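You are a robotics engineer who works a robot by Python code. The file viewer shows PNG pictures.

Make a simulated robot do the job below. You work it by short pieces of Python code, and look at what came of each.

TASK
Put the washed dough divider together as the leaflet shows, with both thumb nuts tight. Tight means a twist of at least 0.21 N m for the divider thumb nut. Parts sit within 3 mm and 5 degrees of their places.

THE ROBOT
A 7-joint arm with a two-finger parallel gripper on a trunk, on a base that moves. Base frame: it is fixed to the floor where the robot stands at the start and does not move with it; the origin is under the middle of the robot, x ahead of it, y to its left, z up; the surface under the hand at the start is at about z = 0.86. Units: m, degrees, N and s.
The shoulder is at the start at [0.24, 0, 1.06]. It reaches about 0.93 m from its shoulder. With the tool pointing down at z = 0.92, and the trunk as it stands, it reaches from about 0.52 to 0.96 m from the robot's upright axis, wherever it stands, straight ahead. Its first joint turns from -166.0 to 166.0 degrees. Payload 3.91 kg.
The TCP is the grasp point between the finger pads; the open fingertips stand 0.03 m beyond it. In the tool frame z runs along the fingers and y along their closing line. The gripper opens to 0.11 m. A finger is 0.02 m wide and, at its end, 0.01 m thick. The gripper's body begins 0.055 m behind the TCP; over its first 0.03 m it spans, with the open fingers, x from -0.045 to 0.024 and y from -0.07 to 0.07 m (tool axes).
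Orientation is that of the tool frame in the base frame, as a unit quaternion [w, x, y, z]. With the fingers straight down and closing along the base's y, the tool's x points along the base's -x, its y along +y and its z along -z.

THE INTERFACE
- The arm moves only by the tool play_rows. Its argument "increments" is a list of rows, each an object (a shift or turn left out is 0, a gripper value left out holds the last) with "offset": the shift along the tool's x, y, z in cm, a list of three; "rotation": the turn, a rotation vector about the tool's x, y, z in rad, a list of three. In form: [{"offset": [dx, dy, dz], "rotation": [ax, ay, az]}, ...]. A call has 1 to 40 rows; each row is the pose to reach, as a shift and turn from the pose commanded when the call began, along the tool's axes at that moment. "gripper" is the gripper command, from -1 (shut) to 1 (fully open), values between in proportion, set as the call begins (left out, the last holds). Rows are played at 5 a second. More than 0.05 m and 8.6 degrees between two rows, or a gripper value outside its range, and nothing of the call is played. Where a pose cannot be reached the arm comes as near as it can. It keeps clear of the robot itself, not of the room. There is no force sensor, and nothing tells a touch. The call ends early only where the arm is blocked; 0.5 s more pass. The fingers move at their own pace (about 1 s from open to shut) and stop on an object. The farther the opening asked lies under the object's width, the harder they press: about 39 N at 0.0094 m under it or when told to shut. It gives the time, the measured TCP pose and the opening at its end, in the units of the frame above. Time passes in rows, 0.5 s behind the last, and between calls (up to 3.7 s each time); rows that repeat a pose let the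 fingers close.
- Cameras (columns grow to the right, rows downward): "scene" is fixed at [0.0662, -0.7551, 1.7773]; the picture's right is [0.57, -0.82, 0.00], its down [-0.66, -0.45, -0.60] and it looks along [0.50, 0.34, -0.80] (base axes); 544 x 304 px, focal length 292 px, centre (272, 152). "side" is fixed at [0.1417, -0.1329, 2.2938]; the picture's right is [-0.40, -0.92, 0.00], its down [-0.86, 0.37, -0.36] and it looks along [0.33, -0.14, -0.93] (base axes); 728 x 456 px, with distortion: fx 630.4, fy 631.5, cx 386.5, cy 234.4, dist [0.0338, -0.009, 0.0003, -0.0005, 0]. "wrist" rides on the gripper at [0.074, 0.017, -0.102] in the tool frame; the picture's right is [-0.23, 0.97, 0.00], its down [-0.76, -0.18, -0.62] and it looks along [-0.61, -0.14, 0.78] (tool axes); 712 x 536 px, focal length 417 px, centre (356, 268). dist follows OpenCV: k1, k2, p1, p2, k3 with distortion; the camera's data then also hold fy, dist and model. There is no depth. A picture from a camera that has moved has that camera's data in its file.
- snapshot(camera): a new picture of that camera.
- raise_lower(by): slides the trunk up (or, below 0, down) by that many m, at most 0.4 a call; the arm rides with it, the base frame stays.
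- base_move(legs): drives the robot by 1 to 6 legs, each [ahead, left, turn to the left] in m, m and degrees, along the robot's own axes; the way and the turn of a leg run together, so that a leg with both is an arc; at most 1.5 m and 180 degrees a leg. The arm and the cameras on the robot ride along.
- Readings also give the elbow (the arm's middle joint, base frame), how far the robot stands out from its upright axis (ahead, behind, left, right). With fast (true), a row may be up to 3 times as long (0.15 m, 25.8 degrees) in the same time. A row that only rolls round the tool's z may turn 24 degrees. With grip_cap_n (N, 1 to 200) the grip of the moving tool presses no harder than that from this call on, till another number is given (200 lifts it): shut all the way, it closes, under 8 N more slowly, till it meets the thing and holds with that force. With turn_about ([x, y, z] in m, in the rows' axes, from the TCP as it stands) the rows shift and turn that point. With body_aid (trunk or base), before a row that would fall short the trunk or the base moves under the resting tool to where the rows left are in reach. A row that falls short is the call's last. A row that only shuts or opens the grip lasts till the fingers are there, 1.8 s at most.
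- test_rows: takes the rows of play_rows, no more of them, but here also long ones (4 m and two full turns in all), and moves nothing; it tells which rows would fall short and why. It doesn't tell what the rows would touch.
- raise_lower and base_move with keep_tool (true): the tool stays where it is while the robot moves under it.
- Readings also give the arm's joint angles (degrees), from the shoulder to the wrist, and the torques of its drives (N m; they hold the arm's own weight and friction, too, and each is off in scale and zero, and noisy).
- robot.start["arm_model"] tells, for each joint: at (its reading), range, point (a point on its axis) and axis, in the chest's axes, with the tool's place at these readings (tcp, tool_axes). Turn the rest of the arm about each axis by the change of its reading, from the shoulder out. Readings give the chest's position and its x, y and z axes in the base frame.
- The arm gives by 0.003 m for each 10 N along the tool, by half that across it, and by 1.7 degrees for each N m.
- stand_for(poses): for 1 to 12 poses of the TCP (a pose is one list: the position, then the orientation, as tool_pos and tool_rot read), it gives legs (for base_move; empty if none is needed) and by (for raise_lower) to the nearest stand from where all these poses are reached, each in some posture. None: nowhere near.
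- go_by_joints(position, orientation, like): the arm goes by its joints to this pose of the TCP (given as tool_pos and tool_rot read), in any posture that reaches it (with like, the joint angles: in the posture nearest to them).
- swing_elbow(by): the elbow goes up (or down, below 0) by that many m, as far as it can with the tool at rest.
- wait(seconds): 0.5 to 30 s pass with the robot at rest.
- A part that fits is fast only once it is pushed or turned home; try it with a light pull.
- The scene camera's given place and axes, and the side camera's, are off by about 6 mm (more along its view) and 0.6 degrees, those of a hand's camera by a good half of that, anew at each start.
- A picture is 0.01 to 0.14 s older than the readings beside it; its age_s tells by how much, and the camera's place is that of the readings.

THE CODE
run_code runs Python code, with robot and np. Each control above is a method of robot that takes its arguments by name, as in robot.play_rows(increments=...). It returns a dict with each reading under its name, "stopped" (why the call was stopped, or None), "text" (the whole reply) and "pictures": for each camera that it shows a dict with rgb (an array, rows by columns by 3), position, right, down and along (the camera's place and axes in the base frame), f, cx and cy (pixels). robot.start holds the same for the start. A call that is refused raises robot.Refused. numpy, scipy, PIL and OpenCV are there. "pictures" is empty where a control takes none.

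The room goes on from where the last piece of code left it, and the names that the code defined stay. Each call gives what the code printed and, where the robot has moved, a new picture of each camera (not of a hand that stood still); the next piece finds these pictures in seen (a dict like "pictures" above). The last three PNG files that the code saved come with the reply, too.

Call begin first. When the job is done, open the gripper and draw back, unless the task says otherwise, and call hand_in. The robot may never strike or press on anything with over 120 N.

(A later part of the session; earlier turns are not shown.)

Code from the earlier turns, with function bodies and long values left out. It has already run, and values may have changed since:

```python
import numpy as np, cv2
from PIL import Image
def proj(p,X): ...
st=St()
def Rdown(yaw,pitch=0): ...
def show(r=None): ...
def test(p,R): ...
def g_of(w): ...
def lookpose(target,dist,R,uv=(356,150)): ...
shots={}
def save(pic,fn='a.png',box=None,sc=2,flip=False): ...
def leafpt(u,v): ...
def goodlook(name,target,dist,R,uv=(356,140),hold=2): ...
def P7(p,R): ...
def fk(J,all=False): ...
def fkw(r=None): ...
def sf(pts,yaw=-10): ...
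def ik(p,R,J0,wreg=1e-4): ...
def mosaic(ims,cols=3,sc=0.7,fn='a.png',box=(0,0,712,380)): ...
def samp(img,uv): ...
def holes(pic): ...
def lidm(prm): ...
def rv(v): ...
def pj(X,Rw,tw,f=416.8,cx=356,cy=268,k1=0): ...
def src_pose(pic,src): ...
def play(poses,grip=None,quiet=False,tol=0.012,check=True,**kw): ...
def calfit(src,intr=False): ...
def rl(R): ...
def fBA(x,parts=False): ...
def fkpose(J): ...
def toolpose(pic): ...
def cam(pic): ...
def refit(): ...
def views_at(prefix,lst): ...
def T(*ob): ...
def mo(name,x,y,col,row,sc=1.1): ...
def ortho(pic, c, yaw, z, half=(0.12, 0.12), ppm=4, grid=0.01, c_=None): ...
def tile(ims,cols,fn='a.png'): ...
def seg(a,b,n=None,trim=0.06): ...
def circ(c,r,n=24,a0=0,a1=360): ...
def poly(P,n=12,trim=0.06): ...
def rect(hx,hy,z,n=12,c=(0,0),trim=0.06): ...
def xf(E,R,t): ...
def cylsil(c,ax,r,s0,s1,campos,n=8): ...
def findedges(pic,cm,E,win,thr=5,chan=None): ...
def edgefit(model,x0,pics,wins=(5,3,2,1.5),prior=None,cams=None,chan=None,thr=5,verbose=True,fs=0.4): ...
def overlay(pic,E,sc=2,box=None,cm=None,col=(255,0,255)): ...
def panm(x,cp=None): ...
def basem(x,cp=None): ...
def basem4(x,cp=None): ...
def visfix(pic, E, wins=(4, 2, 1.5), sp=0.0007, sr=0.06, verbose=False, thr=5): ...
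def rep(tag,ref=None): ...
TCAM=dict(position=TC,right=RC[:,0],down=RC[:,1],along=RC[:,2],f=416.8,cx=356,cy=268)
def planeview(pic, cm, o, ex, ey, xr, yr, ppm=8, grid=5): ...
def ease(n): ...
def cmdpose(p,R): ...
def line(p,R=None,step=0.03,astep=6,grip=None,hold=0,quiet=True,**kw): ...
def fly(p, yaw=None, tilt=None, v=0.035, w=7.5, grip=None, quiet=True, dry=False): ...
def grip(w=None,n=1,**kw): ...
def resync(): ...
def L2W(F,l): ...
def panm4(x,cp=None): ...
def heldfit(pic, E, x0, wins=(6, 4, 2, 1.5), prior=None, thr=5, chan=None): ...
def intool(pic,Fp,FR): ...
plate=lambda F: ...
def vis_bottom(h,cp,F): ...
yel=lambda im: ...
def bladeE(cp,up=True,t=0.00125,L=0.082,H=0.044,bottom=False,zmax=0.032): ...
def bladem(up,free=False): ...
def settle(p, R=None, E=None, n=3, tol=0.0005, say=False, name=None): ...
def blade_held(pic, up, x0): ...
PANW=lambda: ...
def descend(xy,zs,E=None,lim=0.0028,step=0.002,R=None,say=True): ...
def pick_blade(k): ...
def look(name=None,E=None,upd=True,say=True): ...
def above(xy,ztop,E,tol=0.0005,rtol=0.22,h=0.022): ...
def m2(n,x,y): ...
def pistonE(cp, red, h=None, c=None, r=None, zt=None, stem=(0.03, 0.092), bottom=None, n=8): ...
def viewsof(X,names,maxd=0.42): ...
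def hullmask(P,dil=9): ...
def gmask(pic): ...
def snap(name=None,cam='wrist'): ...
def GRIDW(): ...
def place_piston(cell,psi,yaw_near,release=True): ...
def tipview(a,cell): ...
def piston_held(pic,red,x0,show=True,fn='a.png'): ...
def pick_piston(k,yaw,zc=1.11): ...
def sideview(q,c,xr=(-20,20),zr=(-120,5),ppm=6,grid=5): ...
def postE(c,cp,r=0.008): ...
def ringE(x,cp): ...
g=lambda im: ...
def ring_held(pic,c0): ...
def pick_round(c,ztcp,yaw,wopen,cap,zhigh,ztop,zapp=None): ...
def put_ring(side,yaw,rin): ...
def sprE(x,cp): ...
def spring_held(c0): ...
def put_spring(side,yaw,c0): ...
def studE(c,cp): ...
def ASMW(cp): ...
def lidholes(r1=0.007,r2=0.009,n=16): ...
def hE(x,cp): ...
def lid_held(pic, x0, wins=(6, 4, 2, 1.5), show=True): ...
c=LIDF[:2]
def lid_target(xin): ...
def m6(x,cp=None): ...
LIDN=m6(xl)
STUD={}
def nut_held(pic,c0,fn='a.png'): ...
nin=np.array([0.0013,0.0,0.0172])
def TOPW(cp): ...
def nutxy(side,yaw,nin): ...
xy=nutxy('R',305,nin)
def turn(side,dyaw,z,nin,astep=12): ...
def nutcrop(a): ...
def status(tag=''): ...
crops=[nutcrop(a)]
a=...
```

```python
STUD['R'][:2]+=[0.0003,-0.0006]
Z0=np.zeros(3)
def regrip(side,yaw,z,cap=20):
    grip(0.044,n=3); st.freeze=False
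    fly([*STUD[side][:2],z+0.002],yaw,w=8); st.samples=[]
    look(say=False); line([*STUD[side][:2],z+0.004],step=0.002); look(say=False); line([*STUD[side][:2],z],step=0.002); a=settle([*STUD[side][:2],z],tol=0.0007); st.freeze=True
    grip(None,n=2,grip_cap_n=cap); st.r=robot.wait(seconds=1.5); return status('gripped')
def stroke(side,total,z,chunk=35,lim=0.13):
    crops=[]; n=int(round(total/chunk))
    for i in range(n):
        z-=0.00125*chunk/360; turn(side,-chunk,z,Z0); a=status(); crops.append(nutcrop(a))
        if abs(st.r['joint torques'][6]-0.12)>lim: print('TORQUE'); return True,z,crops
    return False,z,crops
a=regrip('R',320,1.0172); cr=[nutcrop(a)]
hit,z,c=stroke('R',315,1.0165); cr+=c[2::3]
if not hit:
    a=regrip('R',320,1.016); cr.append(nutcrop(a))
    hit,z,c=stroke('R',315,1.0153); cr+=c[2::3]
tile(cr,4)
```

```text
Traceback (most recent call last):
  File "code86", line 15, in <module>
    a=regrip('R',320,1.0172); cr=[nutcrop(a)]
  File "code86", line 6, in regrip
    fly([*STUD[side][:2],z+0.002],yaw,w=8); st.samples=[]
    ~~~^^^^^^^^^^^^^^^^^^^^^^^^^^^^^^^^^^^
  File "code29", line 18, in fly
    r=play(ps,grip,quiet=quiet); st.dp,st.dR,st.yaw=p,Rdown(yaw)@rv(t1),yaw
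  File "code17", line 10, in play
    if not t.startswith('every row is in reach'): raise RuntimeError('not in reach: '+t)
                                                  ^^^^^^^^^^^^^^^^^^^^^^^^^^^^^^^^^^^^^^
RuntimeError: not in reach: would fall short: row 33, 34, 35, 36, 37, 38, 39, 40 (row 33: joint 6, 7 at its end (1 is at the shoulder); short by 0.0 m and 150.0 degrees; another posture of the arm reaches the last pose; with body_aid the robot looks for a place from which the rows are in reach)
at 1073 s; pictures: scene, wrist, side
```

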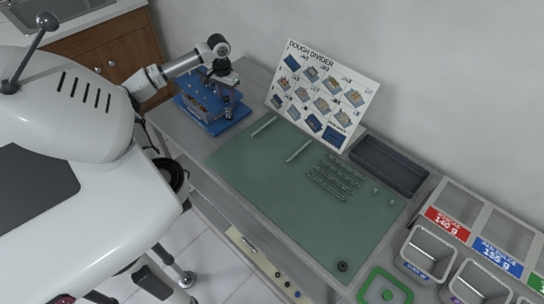

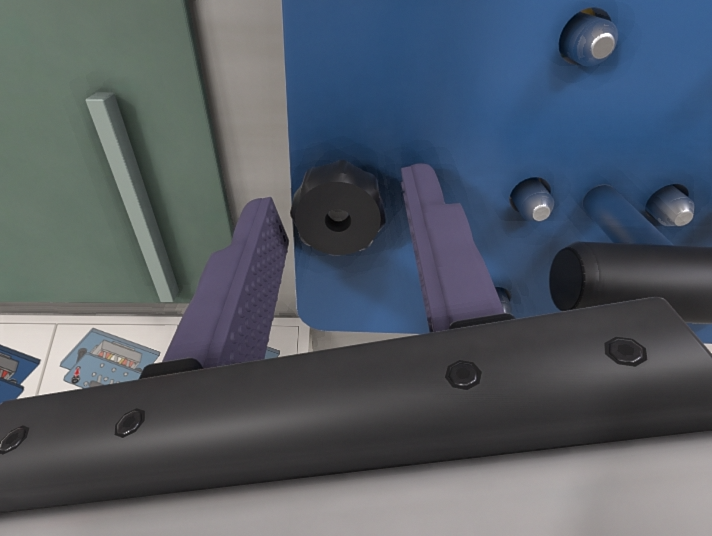

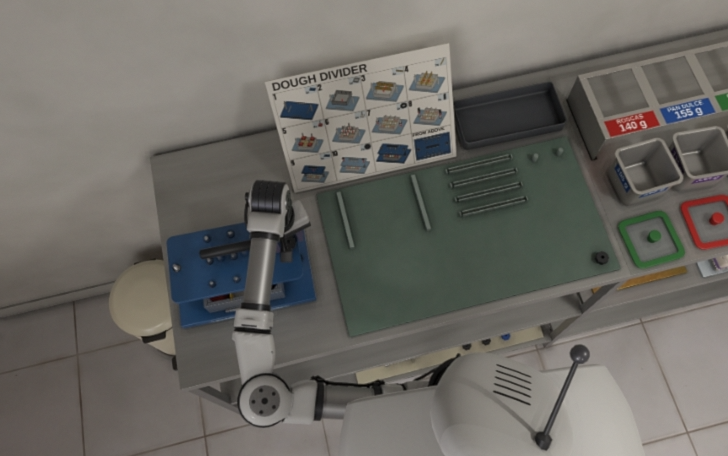

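```python
def regrip(side,yaw,z,cap=20):
    grip(0.044,n=3); st.freeze=False
    fly([*STUD[side][:2],z+0.002],(st.yaw+yaw)/2,w=8); fly([*STUD[side][:2],z+0.002],yaw,w=8); st.samples=[]
    look(say=False); line([*STUD[side][:2],z+0.004],step=0.002); look(say=False); line([*STUD[side][:2],z],step=0.002); a=settle([*STUD[side][:2],z],tol=0.0007); st.freeze=True
    grip(None,n=2,grip_cap_n=cap); st.r=robot.wait(seconds=1.5); return status('gripped')
a=regrip('R',320,1.0172); cr=[nutcrop(a)]
hit,z,c=stroke('R',315,1.0165); cr+=c[2::3]
if not hit:
    a=regrip('R',320,1.016); cr.append(nutcrop(a))
    hit,z,c=stroke('R',315,1.0153); cr+=c[2::3]
tile(cr,4)
```

```text
settled [-0.49 -0.19 -0.02] rot [ 0.02  0.08 -0.04] tries 1
gripped yaw 320 z 1.0165 off [-0.2  0.2 -0.7] rot [ 0.02  0.09 -0.03] w 0.0298 J7 -165.8 tq [0.17, 15.54, -9.09, -3.46, 0.03, -0.1, 0.12]
 yaw 285 z 1.0171 off [-0.7 -0.2  0.7] rot [ 0.12 -0.   -0.16] w 0.0298 J7 -132.1 tq [-1.06, 15.82, -9.08, -3.36, 0.38, 0.57, 0.14]
 yaw 250 z 1.0173 off [-0.8 -0.3  1.1] rot [0.09 0.08 0.2 ] w 0.0298 J7 -98.4 tq [0.25, 15.9, -9.19, -2.63, 0.18, 0.07, 0.19]
 yaw 215 z 1.0168 off [-0.2  0.3  0.6] rot [-0.04  0.3   0.12] w 0.0298 J7 -63.9 tq [0.38, 16.47, -9.69, -2.25, 0.13, -0.26, 0.15]
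 yaw 180 z 1.0163 off [-0.4 -0.1  0.3] rot [ 0.11  0.21 -0.21] w 0.0298 J7 -28.6 tq [0.59, 15.86, -9.35, -2.48, 0.14, -0.04, 0.11]
 yaw 145 z 1.0159 off [-0.3  0.2  0.1] rot [ 0.19  0.21 -0.02] w 0.0298 J7 6.4 tq [0.23, 15.53, -9.35, -2.47, 0.17, -0.05, 0.14]
 yaw 110 z 1.0154 off [-0.4  0.5 -0.4] rot [0.14 0.15 0.26] w 0.0298 J7 41.1 tq [0.4, 15.46, -9.51, -2.28, 0.0, -0.11, 0.12]
 yaw 75 z 1.0163 off [-0.8  0.   0.6] rot [0.18 0.04 0.15] w 0.0298 J7 76.4 tq [0.03, 16.11, -10.27, -1.9, -0.35, 0.2, 0.1]
 yaw 40 z 1.0157 off [-0.6  0.3  0.2] rot [ 0.2  -0.03 -0.18] w 0.0298 J7 111.6 tq [0.23, 15.33, -9.38, -1.37, -0.42, 0.2, 0.17]
 yaw 5 z 1.0154 off [-0.4  0.6 -0. ] rot [0.1  0.21 0.12] w 0.0298 J7 145.7 tq [0.11, 17.4, -10.29, -2.36, 0.12, -0.19, 0.03]
settled [ 0.04 -0.29  0.05] rot [ 0.11 -0.17 -0.25] tries 1
gripped yaw 320 z 1.0161 off [ 0.1 -0.3  0.1] rot [ 0.14 -0.18 -0.1 ] w 0.0302 J7 -165.9 tq [-0.07, 14.59, -7.98, -2.86, 0.04, 0.05, 0.13]
 yaw 285 z 1.0160 off [ 0.  -0.7  0.8] rot [-0.05  0.01  0.22] w 0.0302 J7 -132.3 tq [-0.13, 13.63, -7.08, -2.11, 0.21, 0.14, 0.11]
 yaw 250 z 1.0161 off [-0.6 -0.5  1.1] rot [ 0.03 -0.08  0.21] w 0.0302 J7 -98.5 tq [-0.01, 14.84, -8.04, -2.48, 0.2, 0.11, 0.18]
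 yaw 215 z 1.0156 off [-1.   0.1  0.7] rot [-0.02 -0.01  0.12] w 0.0302 J7 -64.1 tq [0.51, 14.84, -8.29, -1.95, 0.03, -0.04, 0.05]
 yaw 180 z 1.0149 off [-0.6 -0.3  0.1] rot [ 0.14  0.18 -0.06] w 0.0302 J7 -29.0 tq [1.8, 15.67, -8.42, -1.59, -0.18, -0.58, 0.15]
 yaw 145 z 1.0155 off [-0.9  0.3  0.8] rot [ 0.31  0.38 -0.12] w 0.0302 J7 6.2 tq [1.8, 15.07, -8.68, -1.97, -0.19, -0.62, 0.13]
 yaw 110 z 1.0154 off [-0.5  0.7  0.9] rot [ 0.21  0.22 -0.04] w 0.0302 J7 41.2 tq [1.32, 14.9, -8.71, -1.65, -0.33, -0.6, 0.15]
 yaw 75 z 1.0149 off [-0.2  0.7  0.4] rot [ 0.29  0.31 -0.04] w 0.0302 J7 76.4 tq [1.77, 15.03, -8.48, -1.68, -0.15, -0.39, 0.16]
 yaw 40 z 1.0147 off [-0.   0.5  0.4] rot [ 0.38  0.09 -0.06] w 0.0301 J7 111.3 tq [0.74, 14.53, -8.17, -0.81, -0.55, 0.3, 0.15]
 yaw 5 z 1.0141 off [-0.   0.  -0.1] rot [ 0.32 -0.12 -0.11] w 0.0301 J7 146.3 tq [0.93, 14.31, -8.08, -0.4, -1.1, 0.7, 0.14]
at 1129 s; pictures: scene, wrist, side, a.png
```

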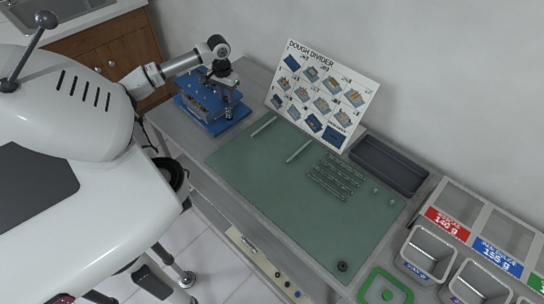

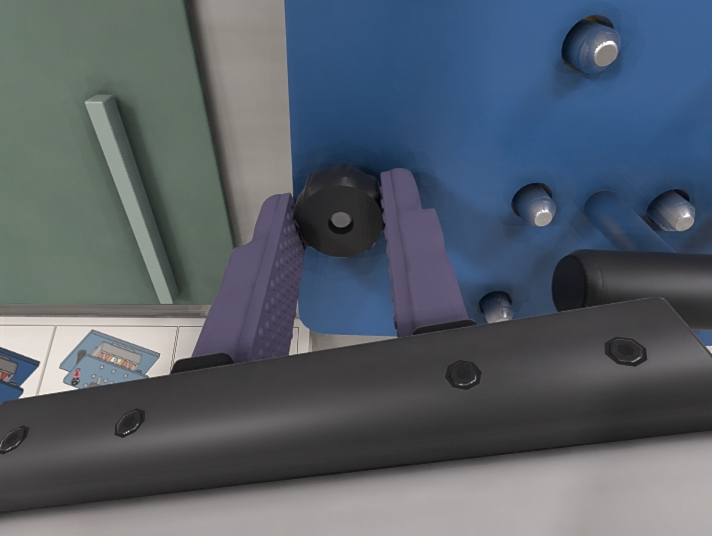

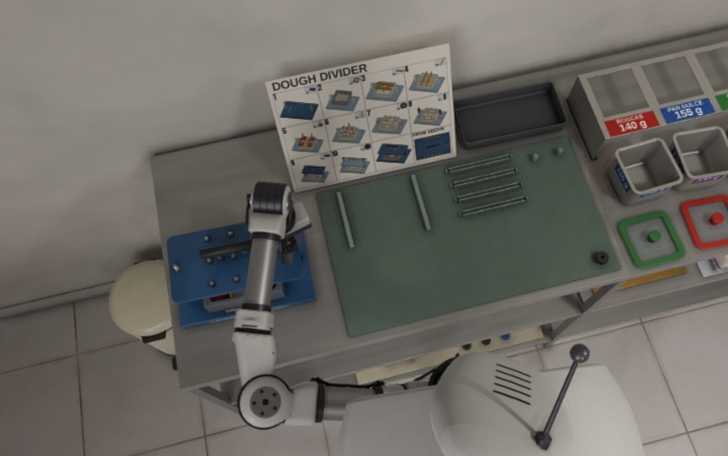

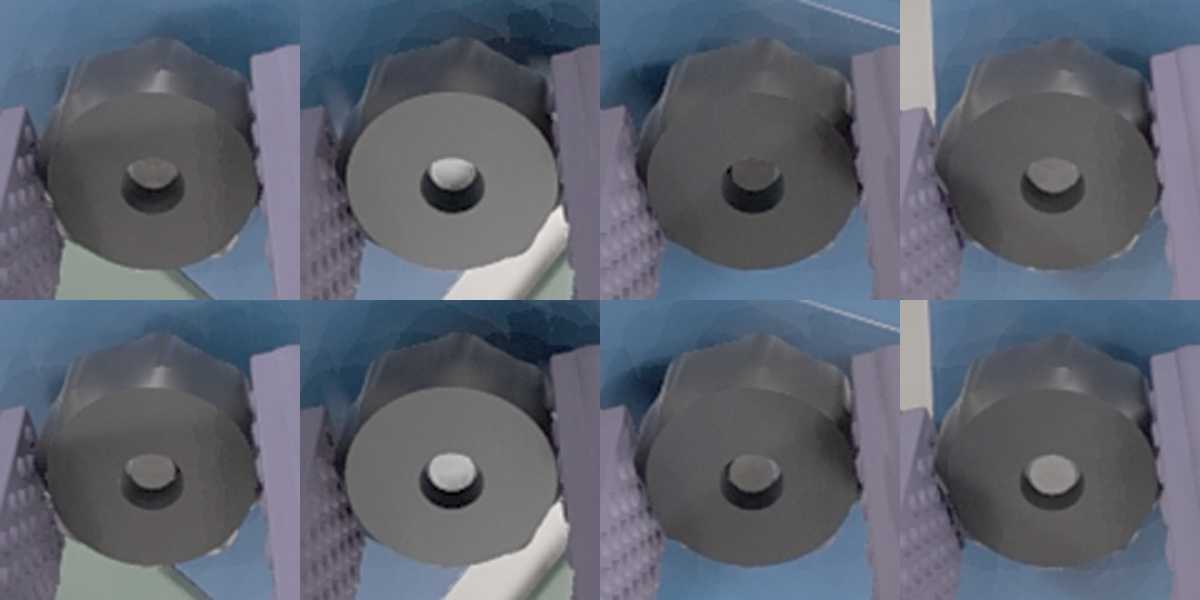

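```python
def status(tag='',short=True):
    a=look(upd=False,say=False); p,R=a['pose']; t=st.r['joint torques']
    print(tag,'yaw %.0f'%st.yaw,'z %.4f'%p[2],'off',np.round((p-st.dp)*1000,1),'lag %.2f'%np.degrees(rl(R@st.dR.T))[2],'w',st.r['width'],'tq567',t[4:]); return a
a=regrip('R',320,1.0150); cr=[nutcrop(a)]
hit,z,c=stroke('R',315,1.0143,chunk=15,lim=0.12); cr+=c[2::3]+c[-1:]
tile(cr,5)
```

```text
settled [-0.14 -0.65 -0.04] rot [-0.01  0.08  0.15] tries 1
gripped yaw 320 z 1.0152 off [ 0.4 -0.4  0.2] lag -0.34 w 0.0299 tq567 [0.01, 0.04, 0.11]
 yaw 305 z 1.0150 off [ 0.5 -0.5  0.8] lag -0.20 w 0.0299 tq567 [0.12, 0.07, 0.19]
 yaw 290 z 1.0151 off [-0.2 -0.6  0.9] lag -0.12 w 0.0299 tq567 [-0.27, 1.09, 0.1]
 yaw 275 z 1.0147 off [-0.2 -0.5  0.5] lag -0.36 w 0.0299 tq567 [0.24, 0.55, 0.1]
 yaw 260 z 1.0147 off [-0.2 -0.4  0.6] lag -0.10 w 0.0299 tq567 [0.58, -0.14, 0.07]
 yaw 245 z 1.0145 off [-0.8 -0.9  0.5] lag -0.20 w 0.0299 tq567 [0.07, 0.3, 0.1]
 yaw 230 z 1.0145 off [-0.7 -0.6  0.5] lag -0.24 w 0.0299 tq567 [0.68, -0.27, 0.16]
 yaw 215 z 1.0148 off [-0.6 -0.7  0.9] lag 0.11 w 0.0299 tq567 [0.47, -0.65, 0.17]
 yaw 200 z 1.0145 off [-0.6 -0.6  0.6] lag -0.15 w 0.0299 tq567 [-0.1, -0.41, 0.12]
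 yaw 185 z 1.0140 off [-0.7 -0.4  0.2] lag -0.24 w 0.0299 tq567 [0.41, -0.77, 0.18]
 yaw 170 z 1.0140 off [-0.8  0.1  0.3] lag -0.17 w 0.0299 tq567 [0.3, -0.63, 0.15]
 yaw 155 z 1.0144 off [-0.8  0.6  0.6] lag -0.18 w 0.0299 tq567 [0.45, -0.72, 0.15]
 yaw 140 z 1.0141 off [-0.6  0.8  0.4] lag 0.05 w 0.0299 tq567 [0.51, -0.21, 0.16]
 yaw 125 z 1.0142 off [-0.9  0.9  0.6] lag -0.08 w 0.0299 tq567 [0.21, 0.24, 0.09]
 yaw 110 z 1.0142 off [-0.4  0.8  0.6] lag -0.25 w 0.0299 tq567 [-0.08, 0.34, 0.12]
 yaw 95 z 1.0142 off [-0.5  0.9  0.7] lag -0.01 w 0.0299 tq567 [0.24, -0.09, 0.21]
 yaw 80 z 1.0137 off [-0.1  0.8  0.2] lag -0.28 w 0.0299 tq567 [0.41, -0.19, 0.16]
 yaw 65 z 1.0148 off [0.1 1.1 1.3] lag 0.25 w 0.0299 tq567 [0.09, -0.24, 0.1]
 yaw 50 z 1.0141 off [0.1 0.4 0.7] lag -0.27 w 0.0299 tq567 [-0.15, -0.26, 0.18]
 yaw 35 z 1.0139 off [0.5 0.8 0.6] lag -0.18 w 0.0299 tq567 [-0.07, 0.17, 0.15]
 yaw 20 z 1.0143 off [0.4 0.5 1.1] lag 0.08 w 0.0299 tq567 [0.12, 0.07, 0.18]
 yaw 5 z 1.0140 off [0.4 0.  0.8] lag 0.07 w 0.0299 tq567 [-0.03, 0.13, 0.08]
at 1164 s; pictures: scene, wrist, side, a.png
```

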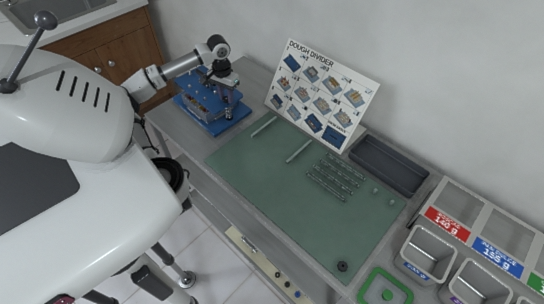

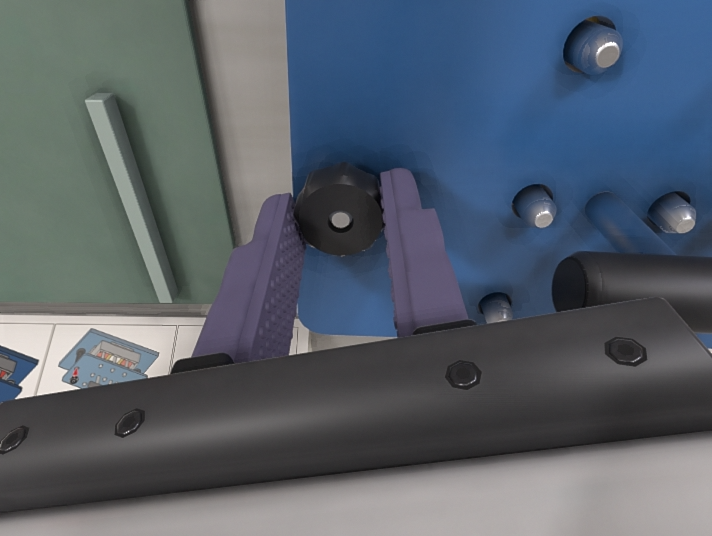

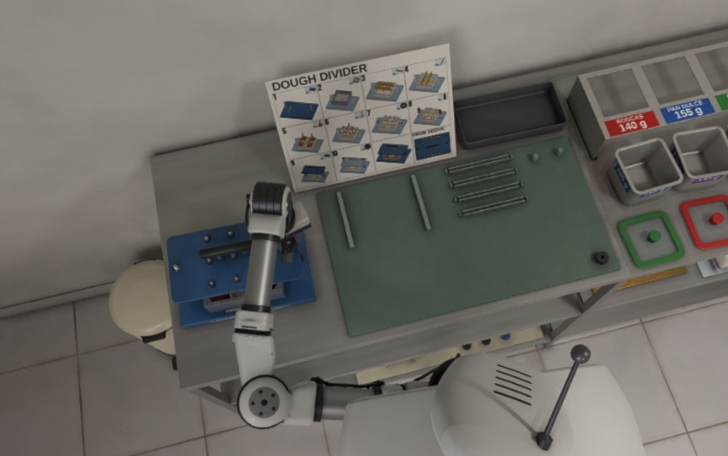

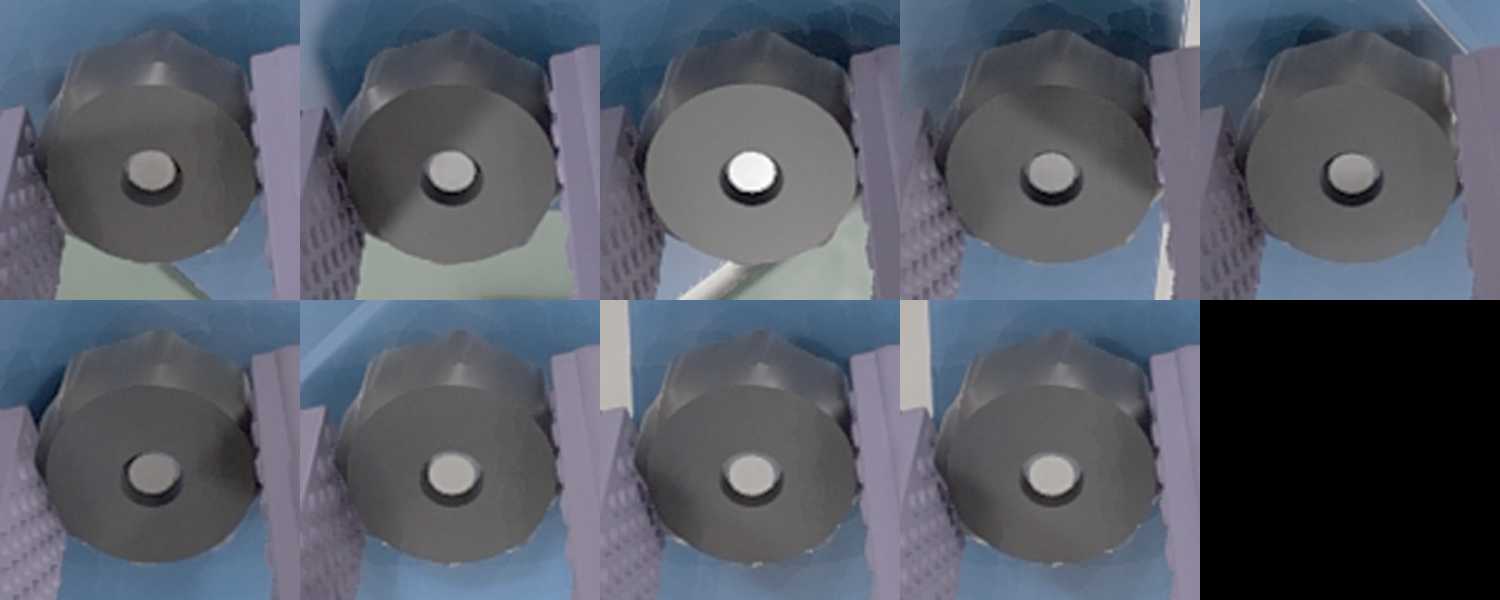

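```python
a=regrip('R',320,1.0138); cr=[nutcrop(a)]
hit,z,c=stroke('R',310,1.0133,chunk=10,lim=0.12); cr+=c[4::5]+c[-1:]
tile(cr,5)
```

```text
settled [ 0.18 -0.29 -0.17] rot [0.05 0.03 0.06] tries 3
gripped yaw 320 z 1.0139 off [ 0.1 -0.7  0.1] lag 0.05 w 0.0302 tq567 [-0.01, 0.03, 0.11]
 yaw 310 z 1.0140 off [ 0.4 -0.7  0.8] lag -0.08 w 0.0302 tq567 [0.52, -0.5, 0.14]
 yaw 300 z 1.0140 off [ 0.1 -0.9  0.7] lag -0.23 w 0.0302 tq567 [0.11, -0.11, 0.21]
 yaw 290 z 1.0140 off [ 0.1 -0.3  0.8] lag 0.06 w 0.0302 tq567 [0.55, -0.08, 0.1]
 yaw 280 z 1.0138 off [-0.4 -0.7  0.7] lag -0.18 w 0.0302 tq567 [0.44, 0.33, 0.16]
 yaw 270 z 1.0141 off [-0.2 -0.8  1. ] lag -0.02 w 0.0302 tq567 [0.15, 0.32, 0.1]
 yaw 260 z 1.0141 off [-0.5 -0.6  1. ] lag -0.31 w 0.0302 tq567 [0.85, 0.24, 0.15]
 yaw 250 z 1.0138 off [-0.9 -0.4  0.7] lag -0.26 w 0.0302 tq567 [0.99, 0.08, 0.17]
 yaw 240 z 1.0142 off [-0.4 -0.4  1.2] lag -0.20 w 0.0302 tq567 [0.67, -0.1, 0.19]
 yaw 230 z 1.0140 off [-0.7 -0.5  1. ] lag -0.05 w 0.0302 tq567 [0.81, -0.25, 0.1]
 yaw 220 z 1.0138 off [-1.1 -0.4  0.8] lag -0.10 w 0.0302 tq567 [0.19, 0.17, 0.12]
 yaw 210 z 1.0141 off [-0.8 -0.6  1.2] lag -0.09 w 0.0302 tq567 [0.58, -0.3, 0.17]
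 yaw 200 z 1.0136 off [-1.  -0.2  0.7] lag -0.16 w 0.0302 tq567 [0.7, -0.35, 0.18]
 yaw 190 z 1.0139 off [-0.9 -0.3  1.1] lag 0.07 w 0.0302 tq567 [0.66, -1.04, 0.16]
 yaw 180 z 1.0141 off [-1.   0.1  1.3] lag 0.31 w 0.0302 tq567 [0.41, -0.89, 0.27]
TORQUE
at 1191 s; pictures: scene, wrist, side, a.png
```

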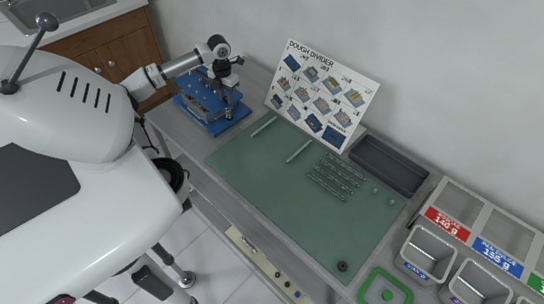

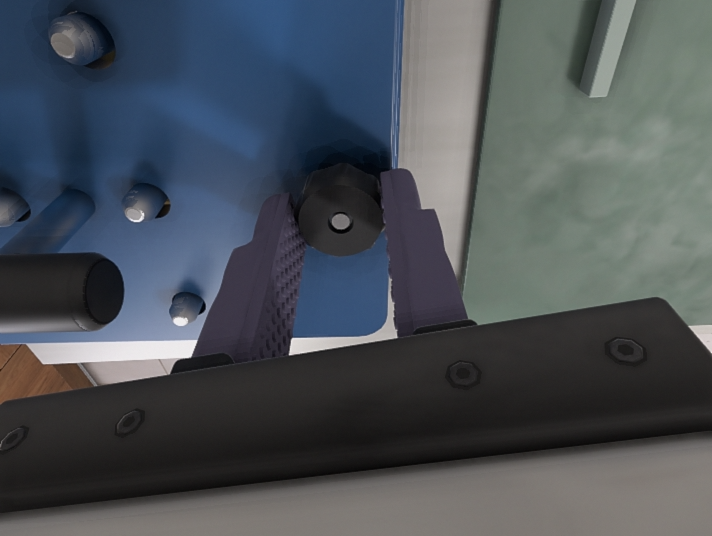

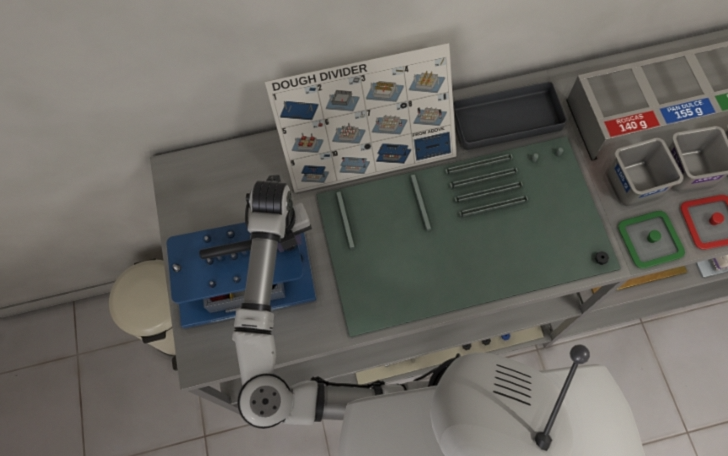

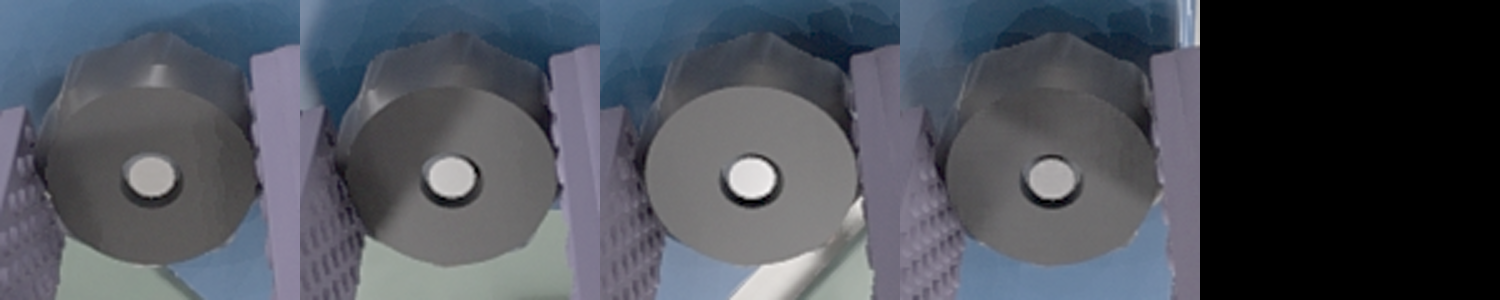

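```python
def tq7(n=6):
    v=[]
    for i in range(n): st.r=robot.wait(seconds=0.5); v.append(st.r['joint torques'][6])
    return np.mean(v),np.std(v)/np.sqrt(n)
free=[l['tq'][6] for l in st.log[:250]]; print('zero of J7',np.mean(free),np.std(free)); TZ=np.mean(free)
cr=[]; z=st.dp[2]
t,s=tq7(); print('net',t-TZ,s)
for i in range(8):
    if t-TZ>0.30: break
    turn('R',-4,z,Z0); a=status(); t,s=tq7(); print('   net %.3f +- %.3f'%(t-TZ,s)); cr.append(nutcrop(a))
tile(cr,4)
```

```text
zero of J7 0.10520000000000002 0.03810721716420657
net 0.06813333333333332 0.017585768657049354
 yaw 176 z 1.0131 off [-0.2  0.4  0.3] lag 0.05 w 0.0302 tq567 [0.35, -0.88, 0.25]
   net 0.080 +- 0.021
 yaw 172 z 1.0131 off [-0.7  0.3  0.3] lag 0.12 w 0.0298 tq567 [-0.03, 0.06, 0.33]
   net 0.061 +- 0.016
 yaw 168 z 1.0132 off [-0.5  0.1  0.4] lag 0.33 w 0.0298 tq567 [-0.01, 0.01, 0.26]
   net 0.058 +- 0.008
 yaw 164 z 1.0129 off [ 0.4 -0.6  0.1] lag 0.29 w 0.0295 tq567 [0.2, -0.16, 0.3]
   net 0.065 +- 0.016
 yaw 160 z 1.0134 off [0.7 0.  0.6] lag 0.28 w 0.0293 tq567 [0.67, 0.48, 0.22]
   net 0.083 +- 0.016
 yaw 156 z 1.0132 off [ 0.9 -0.2  0.4] lag 0.25 w 0.029 tq567 [0.76, 0.53, 0.25]
   net 0.070 +- 0.009
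 yaw 152 z 1.0132 off [-0.1  0.3  0.4] lag 0.05 w 0.028 tq567 [0.79, 0.19, 0.2]
   net 0.046 +- 0.007
 yaw 148 z 1.0132 off [0.1 0.1 0.4] lag 0.54 w 0.028 tq567 [0.72, -0.16, 0.33]
   net 0.106 +- 0.028
at 1224 s; pictures: scene, wrist, side, a.png
```

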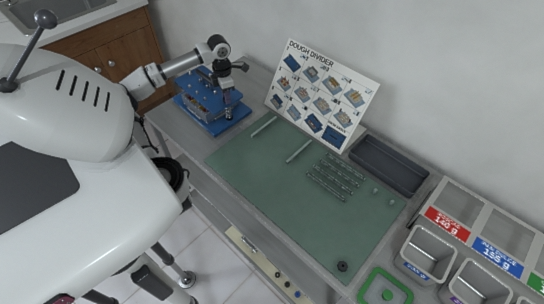

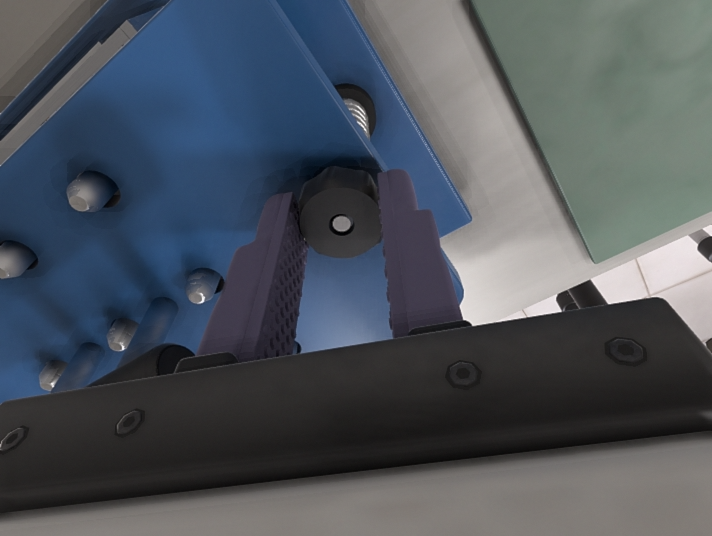

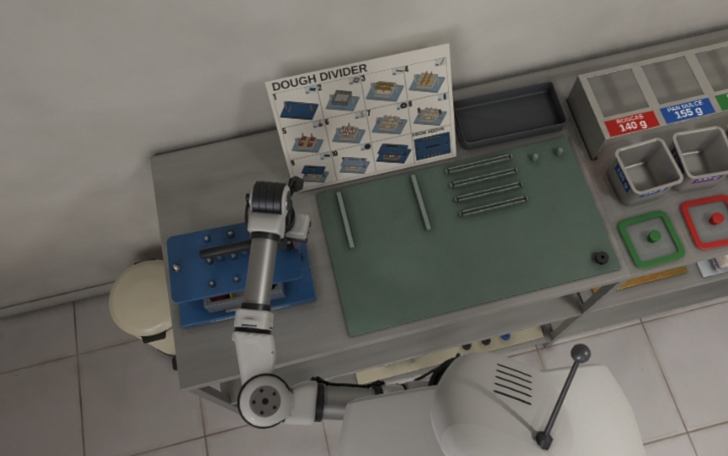

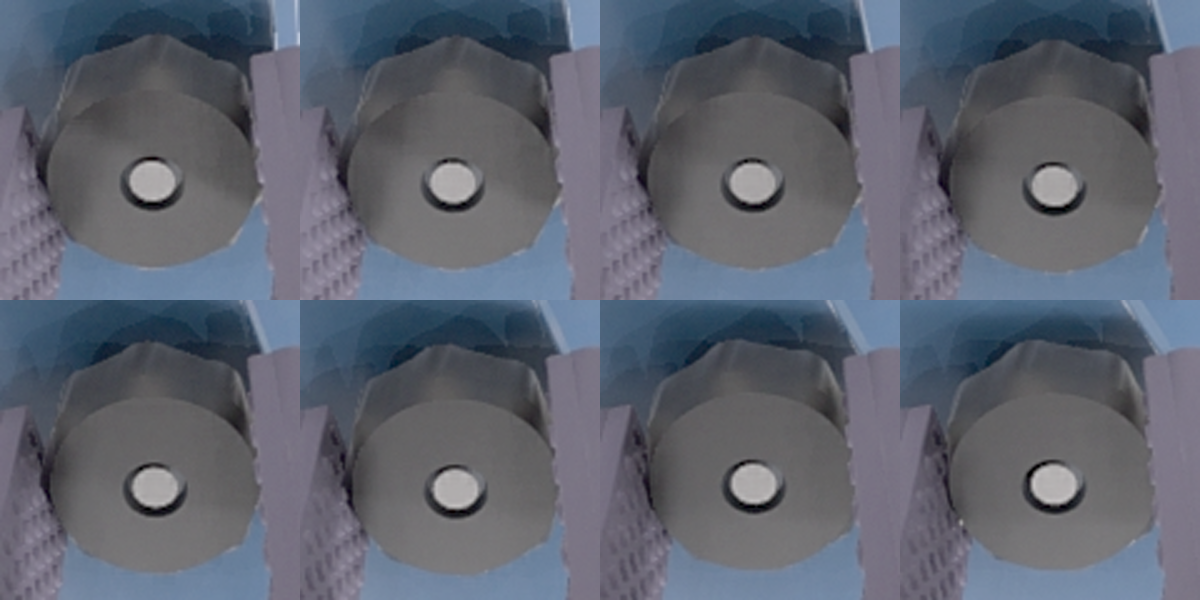

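```python
import inspect
grip(None,n=2,grip_cap_n=200); st.r=robot.wait(seconds=2.0)
a=status('full'); crops=[nutcrop(a)]; print(tq7(5))
z=st.dp[2]
def tstep(side,d,z):
    turn(side,-d,z,Z0); t0=st.r['joint torques'][6]; j=st.r['joint angles'][6]
    a=status('imm %.2f J7 %.1f'%(t0,j)); return t0,a
for i in range(5):
    t0,a=tstep('R',3,z); crops.append(nutcrop(a))
    if t0-TZ>0.38: break
print(tq7(5))
tile(crops,3,'a.png')
```

```text
full yaw 148 z 1.0127 off [ 0.2 -0.5 -0.1] lag -0.10 w 0.0276 tq567 [0.65, -0.22, 0.13]
(np.float64(0.124), np.float64(0.006066300355241242))
imm 0.32 J7 6.0 yaw 145 z 1.0129 off [ 0.  -0.2  0.1] lag 0.16 w 0.0276 tq567 [0.57, 0.11, 0.32]
imm 0.38 J7 8.6 yaw 142 z 1.0132 off [ 0.1 -0.3  0.4] lag 0.52 w 0.0276 tq567 [0.66, -0.31, 0.38]
imm 0.40 J7 11.5 yaw 139 z 1.0130 off [ 0.3 -0.4  0.2] lag 0.60 w 0.0276 tq567 [0.7, -0.25, 0.4]
imm 0.20 J7 15.0 yaw 136 z 1.0137 off [ 0.  -0.1  0.8] lag -0.03 w 0.0276 tq567 [0.72, -0.12, 0.2]
imm 0.22 J7 18.3 yaw 133 z 1.0134 off [ 0.3 -0.2  0.6] lag -0.03 w 0.0276 tq567 [0.74, -0.25, 0.22]
(np.float64(0.192), np.float64(0.01729739864835172))
at 1234 s; pictures: scene, wrist, side, a.png
```

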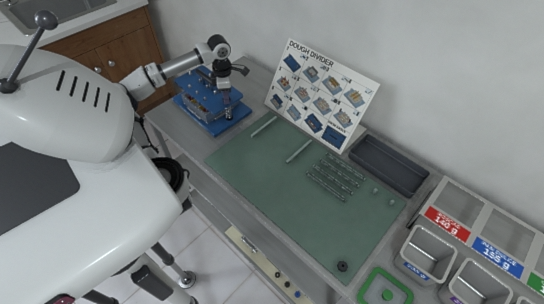

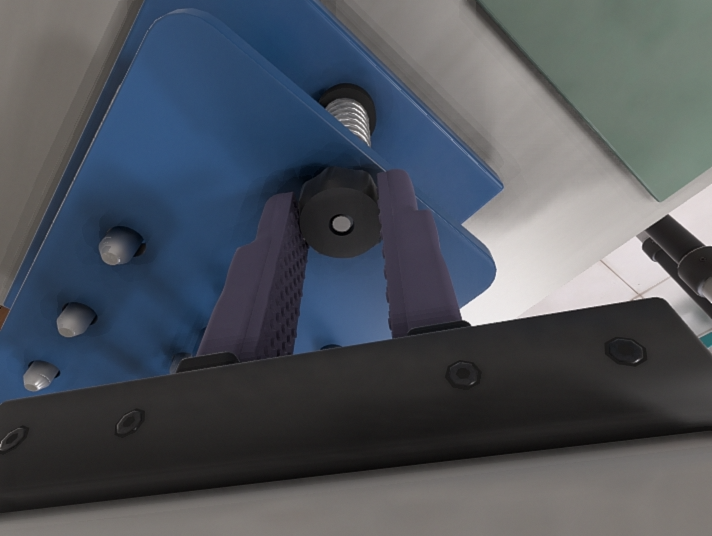

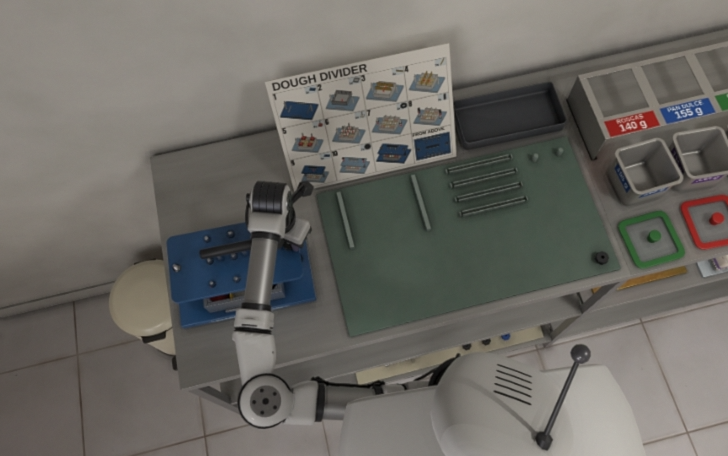

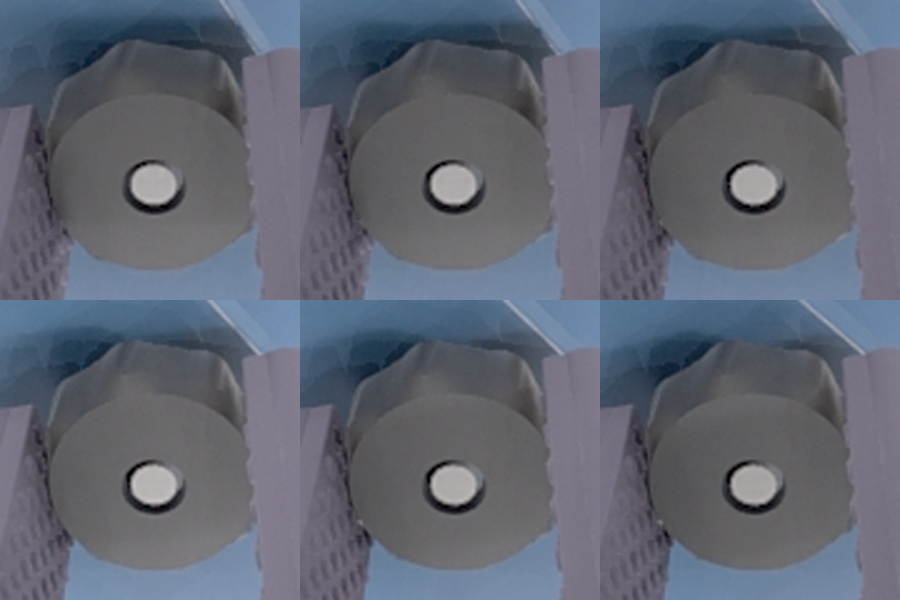

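```python
crops=[]
for i in range(8):
    t0,a=tstep('R',3,z); crops.append(nutcrop(a))
    if t0-TZ>0.40: break
print(tq7(4))
tile(crops,4,'a.png')
Image.fromarray(cv2.resize(g(a['rgb'][150:270,280:400]),None,fx=7,fy=7,interpolation=cv2.INTER_CUBIC)).save('b.png')
```

```text
imm 0.24 J7 21.2 yaw 130 z 1.0135 off [ 0.3 -0.3  0.7] lag 0.06 w 0.0276 tq567 [1.2, -0.5, 0.24]
imm 0.24 J7 24.0 yaw 127 z 1.0136 off [ 0.  -0.5  0.8] lag 0.21 w 0.0276 tq567 [0.71, -0.18, 0.24]
imm 0.28 J7 26.8 yaw 124 z 1.0137 off [-0.  -0.   0.9] lag 0.38 w 0.0276 tq567 [1.13, -0.61, 0.28]
imm 0.27 J7 29.9 yaw 121 z 1.0135 off [ 0.1 -0.3  0.7] lag 0.15 w 0.0276 tq567 [1.2, -0.62, 0.27]
imm 0.29 J7 32.7 yaw 118 z 1.0133 off [ 0.2 -0.4  0.5] lag 0.26 w 0.0276 tq567 [0.74, -0.26, 0.29]
imm 0.32 J7 35.6 yaw 115 z 1.0134 off [ 0.1 -0.6  0.5] lag 0.26 w 0.0276 tq567 [0.79, -0.21, 0.32]
imm 0.24 J7 38.9 yaw 112 z 1.0136 off [0.  0.3 0.8] lag 0.39 w 0.0276 tq567 [0.61, -0.08, 0.24]
imm 0.28 J7 42.0 yaw 109 z 1.0138 off [-0.  -0.7  1. ] lag 0.20 w 0.0276 tq567 [0.83, -0.11, 0.28]
(np.float64(0.195), np.float64(0.021937410968480307))
at 1240 s; pictures: scene, wrist, side, a.png, b.png
```

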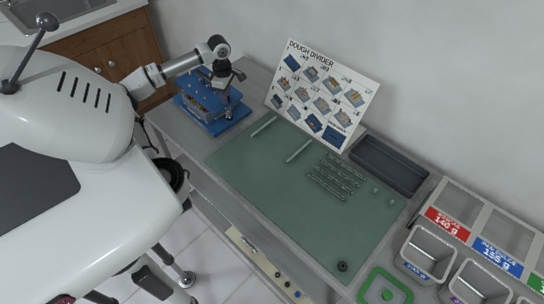

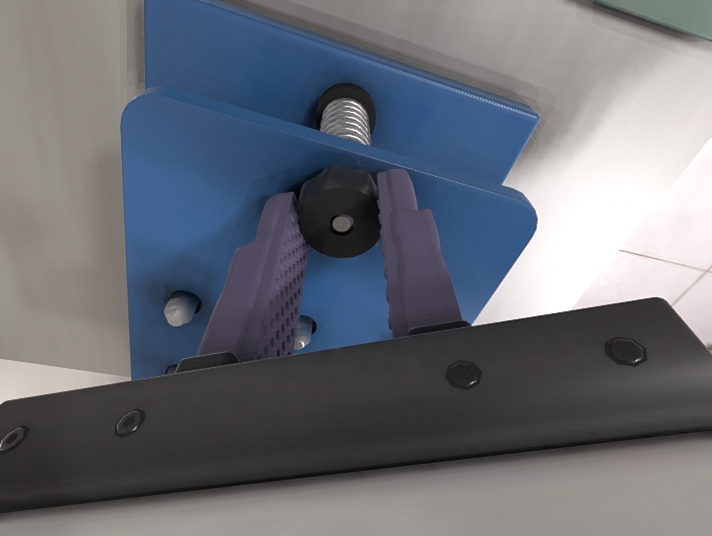

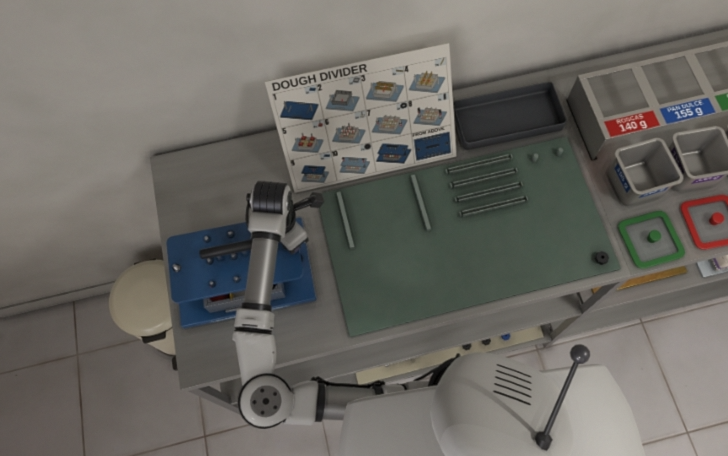

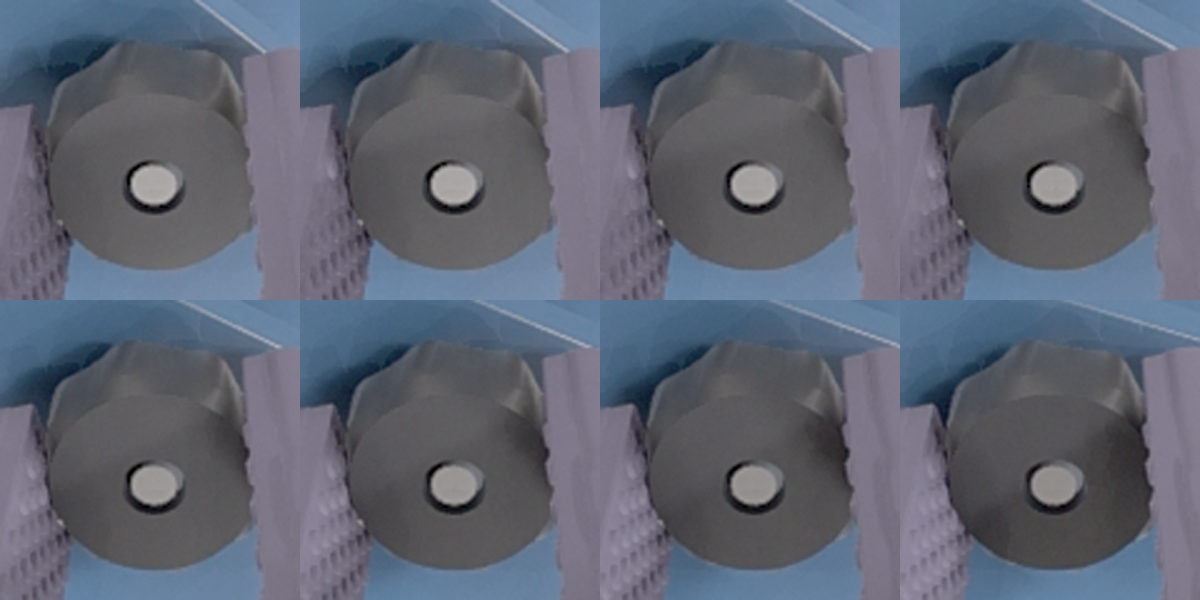

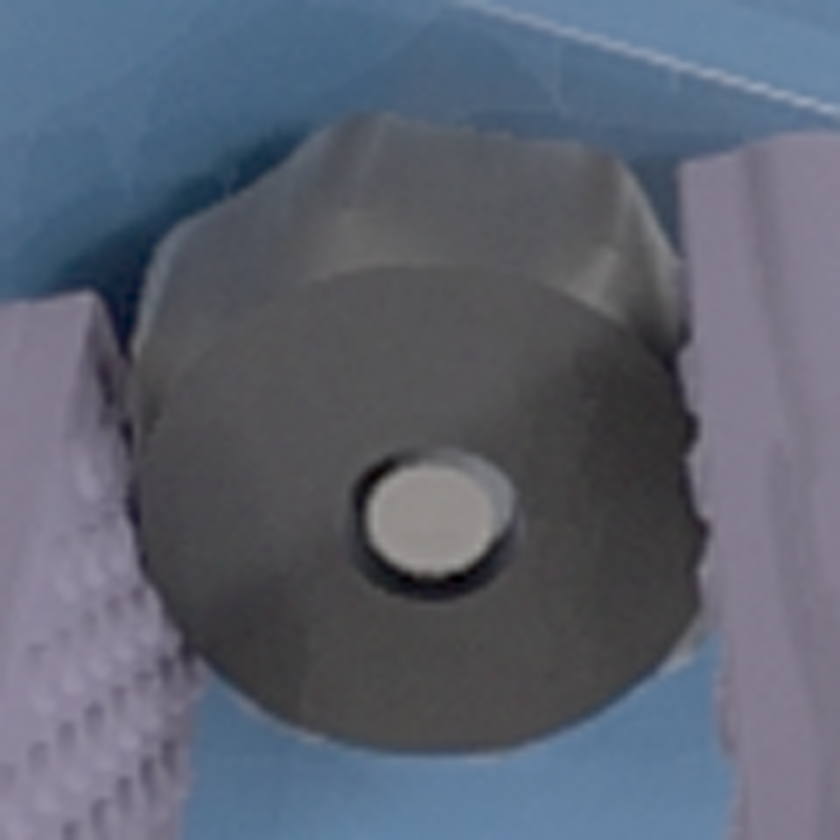

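```python
from scipy.ndimage import map_coordinates
import matplotlib; matplotlib.use('Agg')
import matplotlib.pyplot as plt
```

```text
Traceback (most recent call last):
  File "code95", line 2, in <module>
    import matplotlib; matplotlib.use('Agg')
    ^^^^^^^^^^^^^^^^^
ModuleNotFoundError: No module named 'matplotlib'
at 1240 s; pictures: none, as the robot has not moved
```

```python
from scipy.ndimage import map_coordinates
def nutc(a,z0=0.0172):
    pic=dict(a,hm=None); m=lambda x,cp=None: circ(np.array(x[:3]),0.0041,24)
    return edgefit(m,[0.0,0.0,z0],[pic],(5,3,1.5),prior=lambda x:[(x[2]-z0)*3000],cams=[TCAM],thr=2,verbose=False)
c=nutc(a); print(c)
def polar(im,c,h,crop=False,th=np.radians(np.arange(-75,75.1,0.25)),rs=np.arange(0.0115,0.0185,0.0001)):
    T,Rr=np.meshgrid(th,rs[::-1]); P=np.c_[c[0]+(Rr*np.cos(T)).ravel(),c[1]+(Rr*np.sin(T)).ravel(),np.full(T.size,c[2]+h)]
    uv=proj(TCAM,P)
    if crop: uv=(uv-[280,150]+.5)*2.5-.5
    return np.dstack([map_coordinates(im[...,k].astype(float),[uv[:,1],uv[:,0]],order=1).reshape(T.shape) for k in range(3)])
S=[polar(cr,c,0.012,True) for cr in crops]
Image.fromarray(cv2.resize(np.vstack(S).astype(np.uint8),None,fx=1.6,fy=1.6)).save('a.png')
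tile([overlay(dict(a,rgb=g(a['rgb'])),np.vstack([circ(c,0.0041,24),circ(c,0.014,36),circ(c+[0,0,0.012],0.0151,36)]),6,box=(280,150,400,270),cm=TCAM)],1,'b.png')
print(a['pose'][0][2]-c[2])
```

```text
[-0.0004  0.0009  0.0172]
0.9966337892846651
at 1240 s; pictures: a.png, b.png
```

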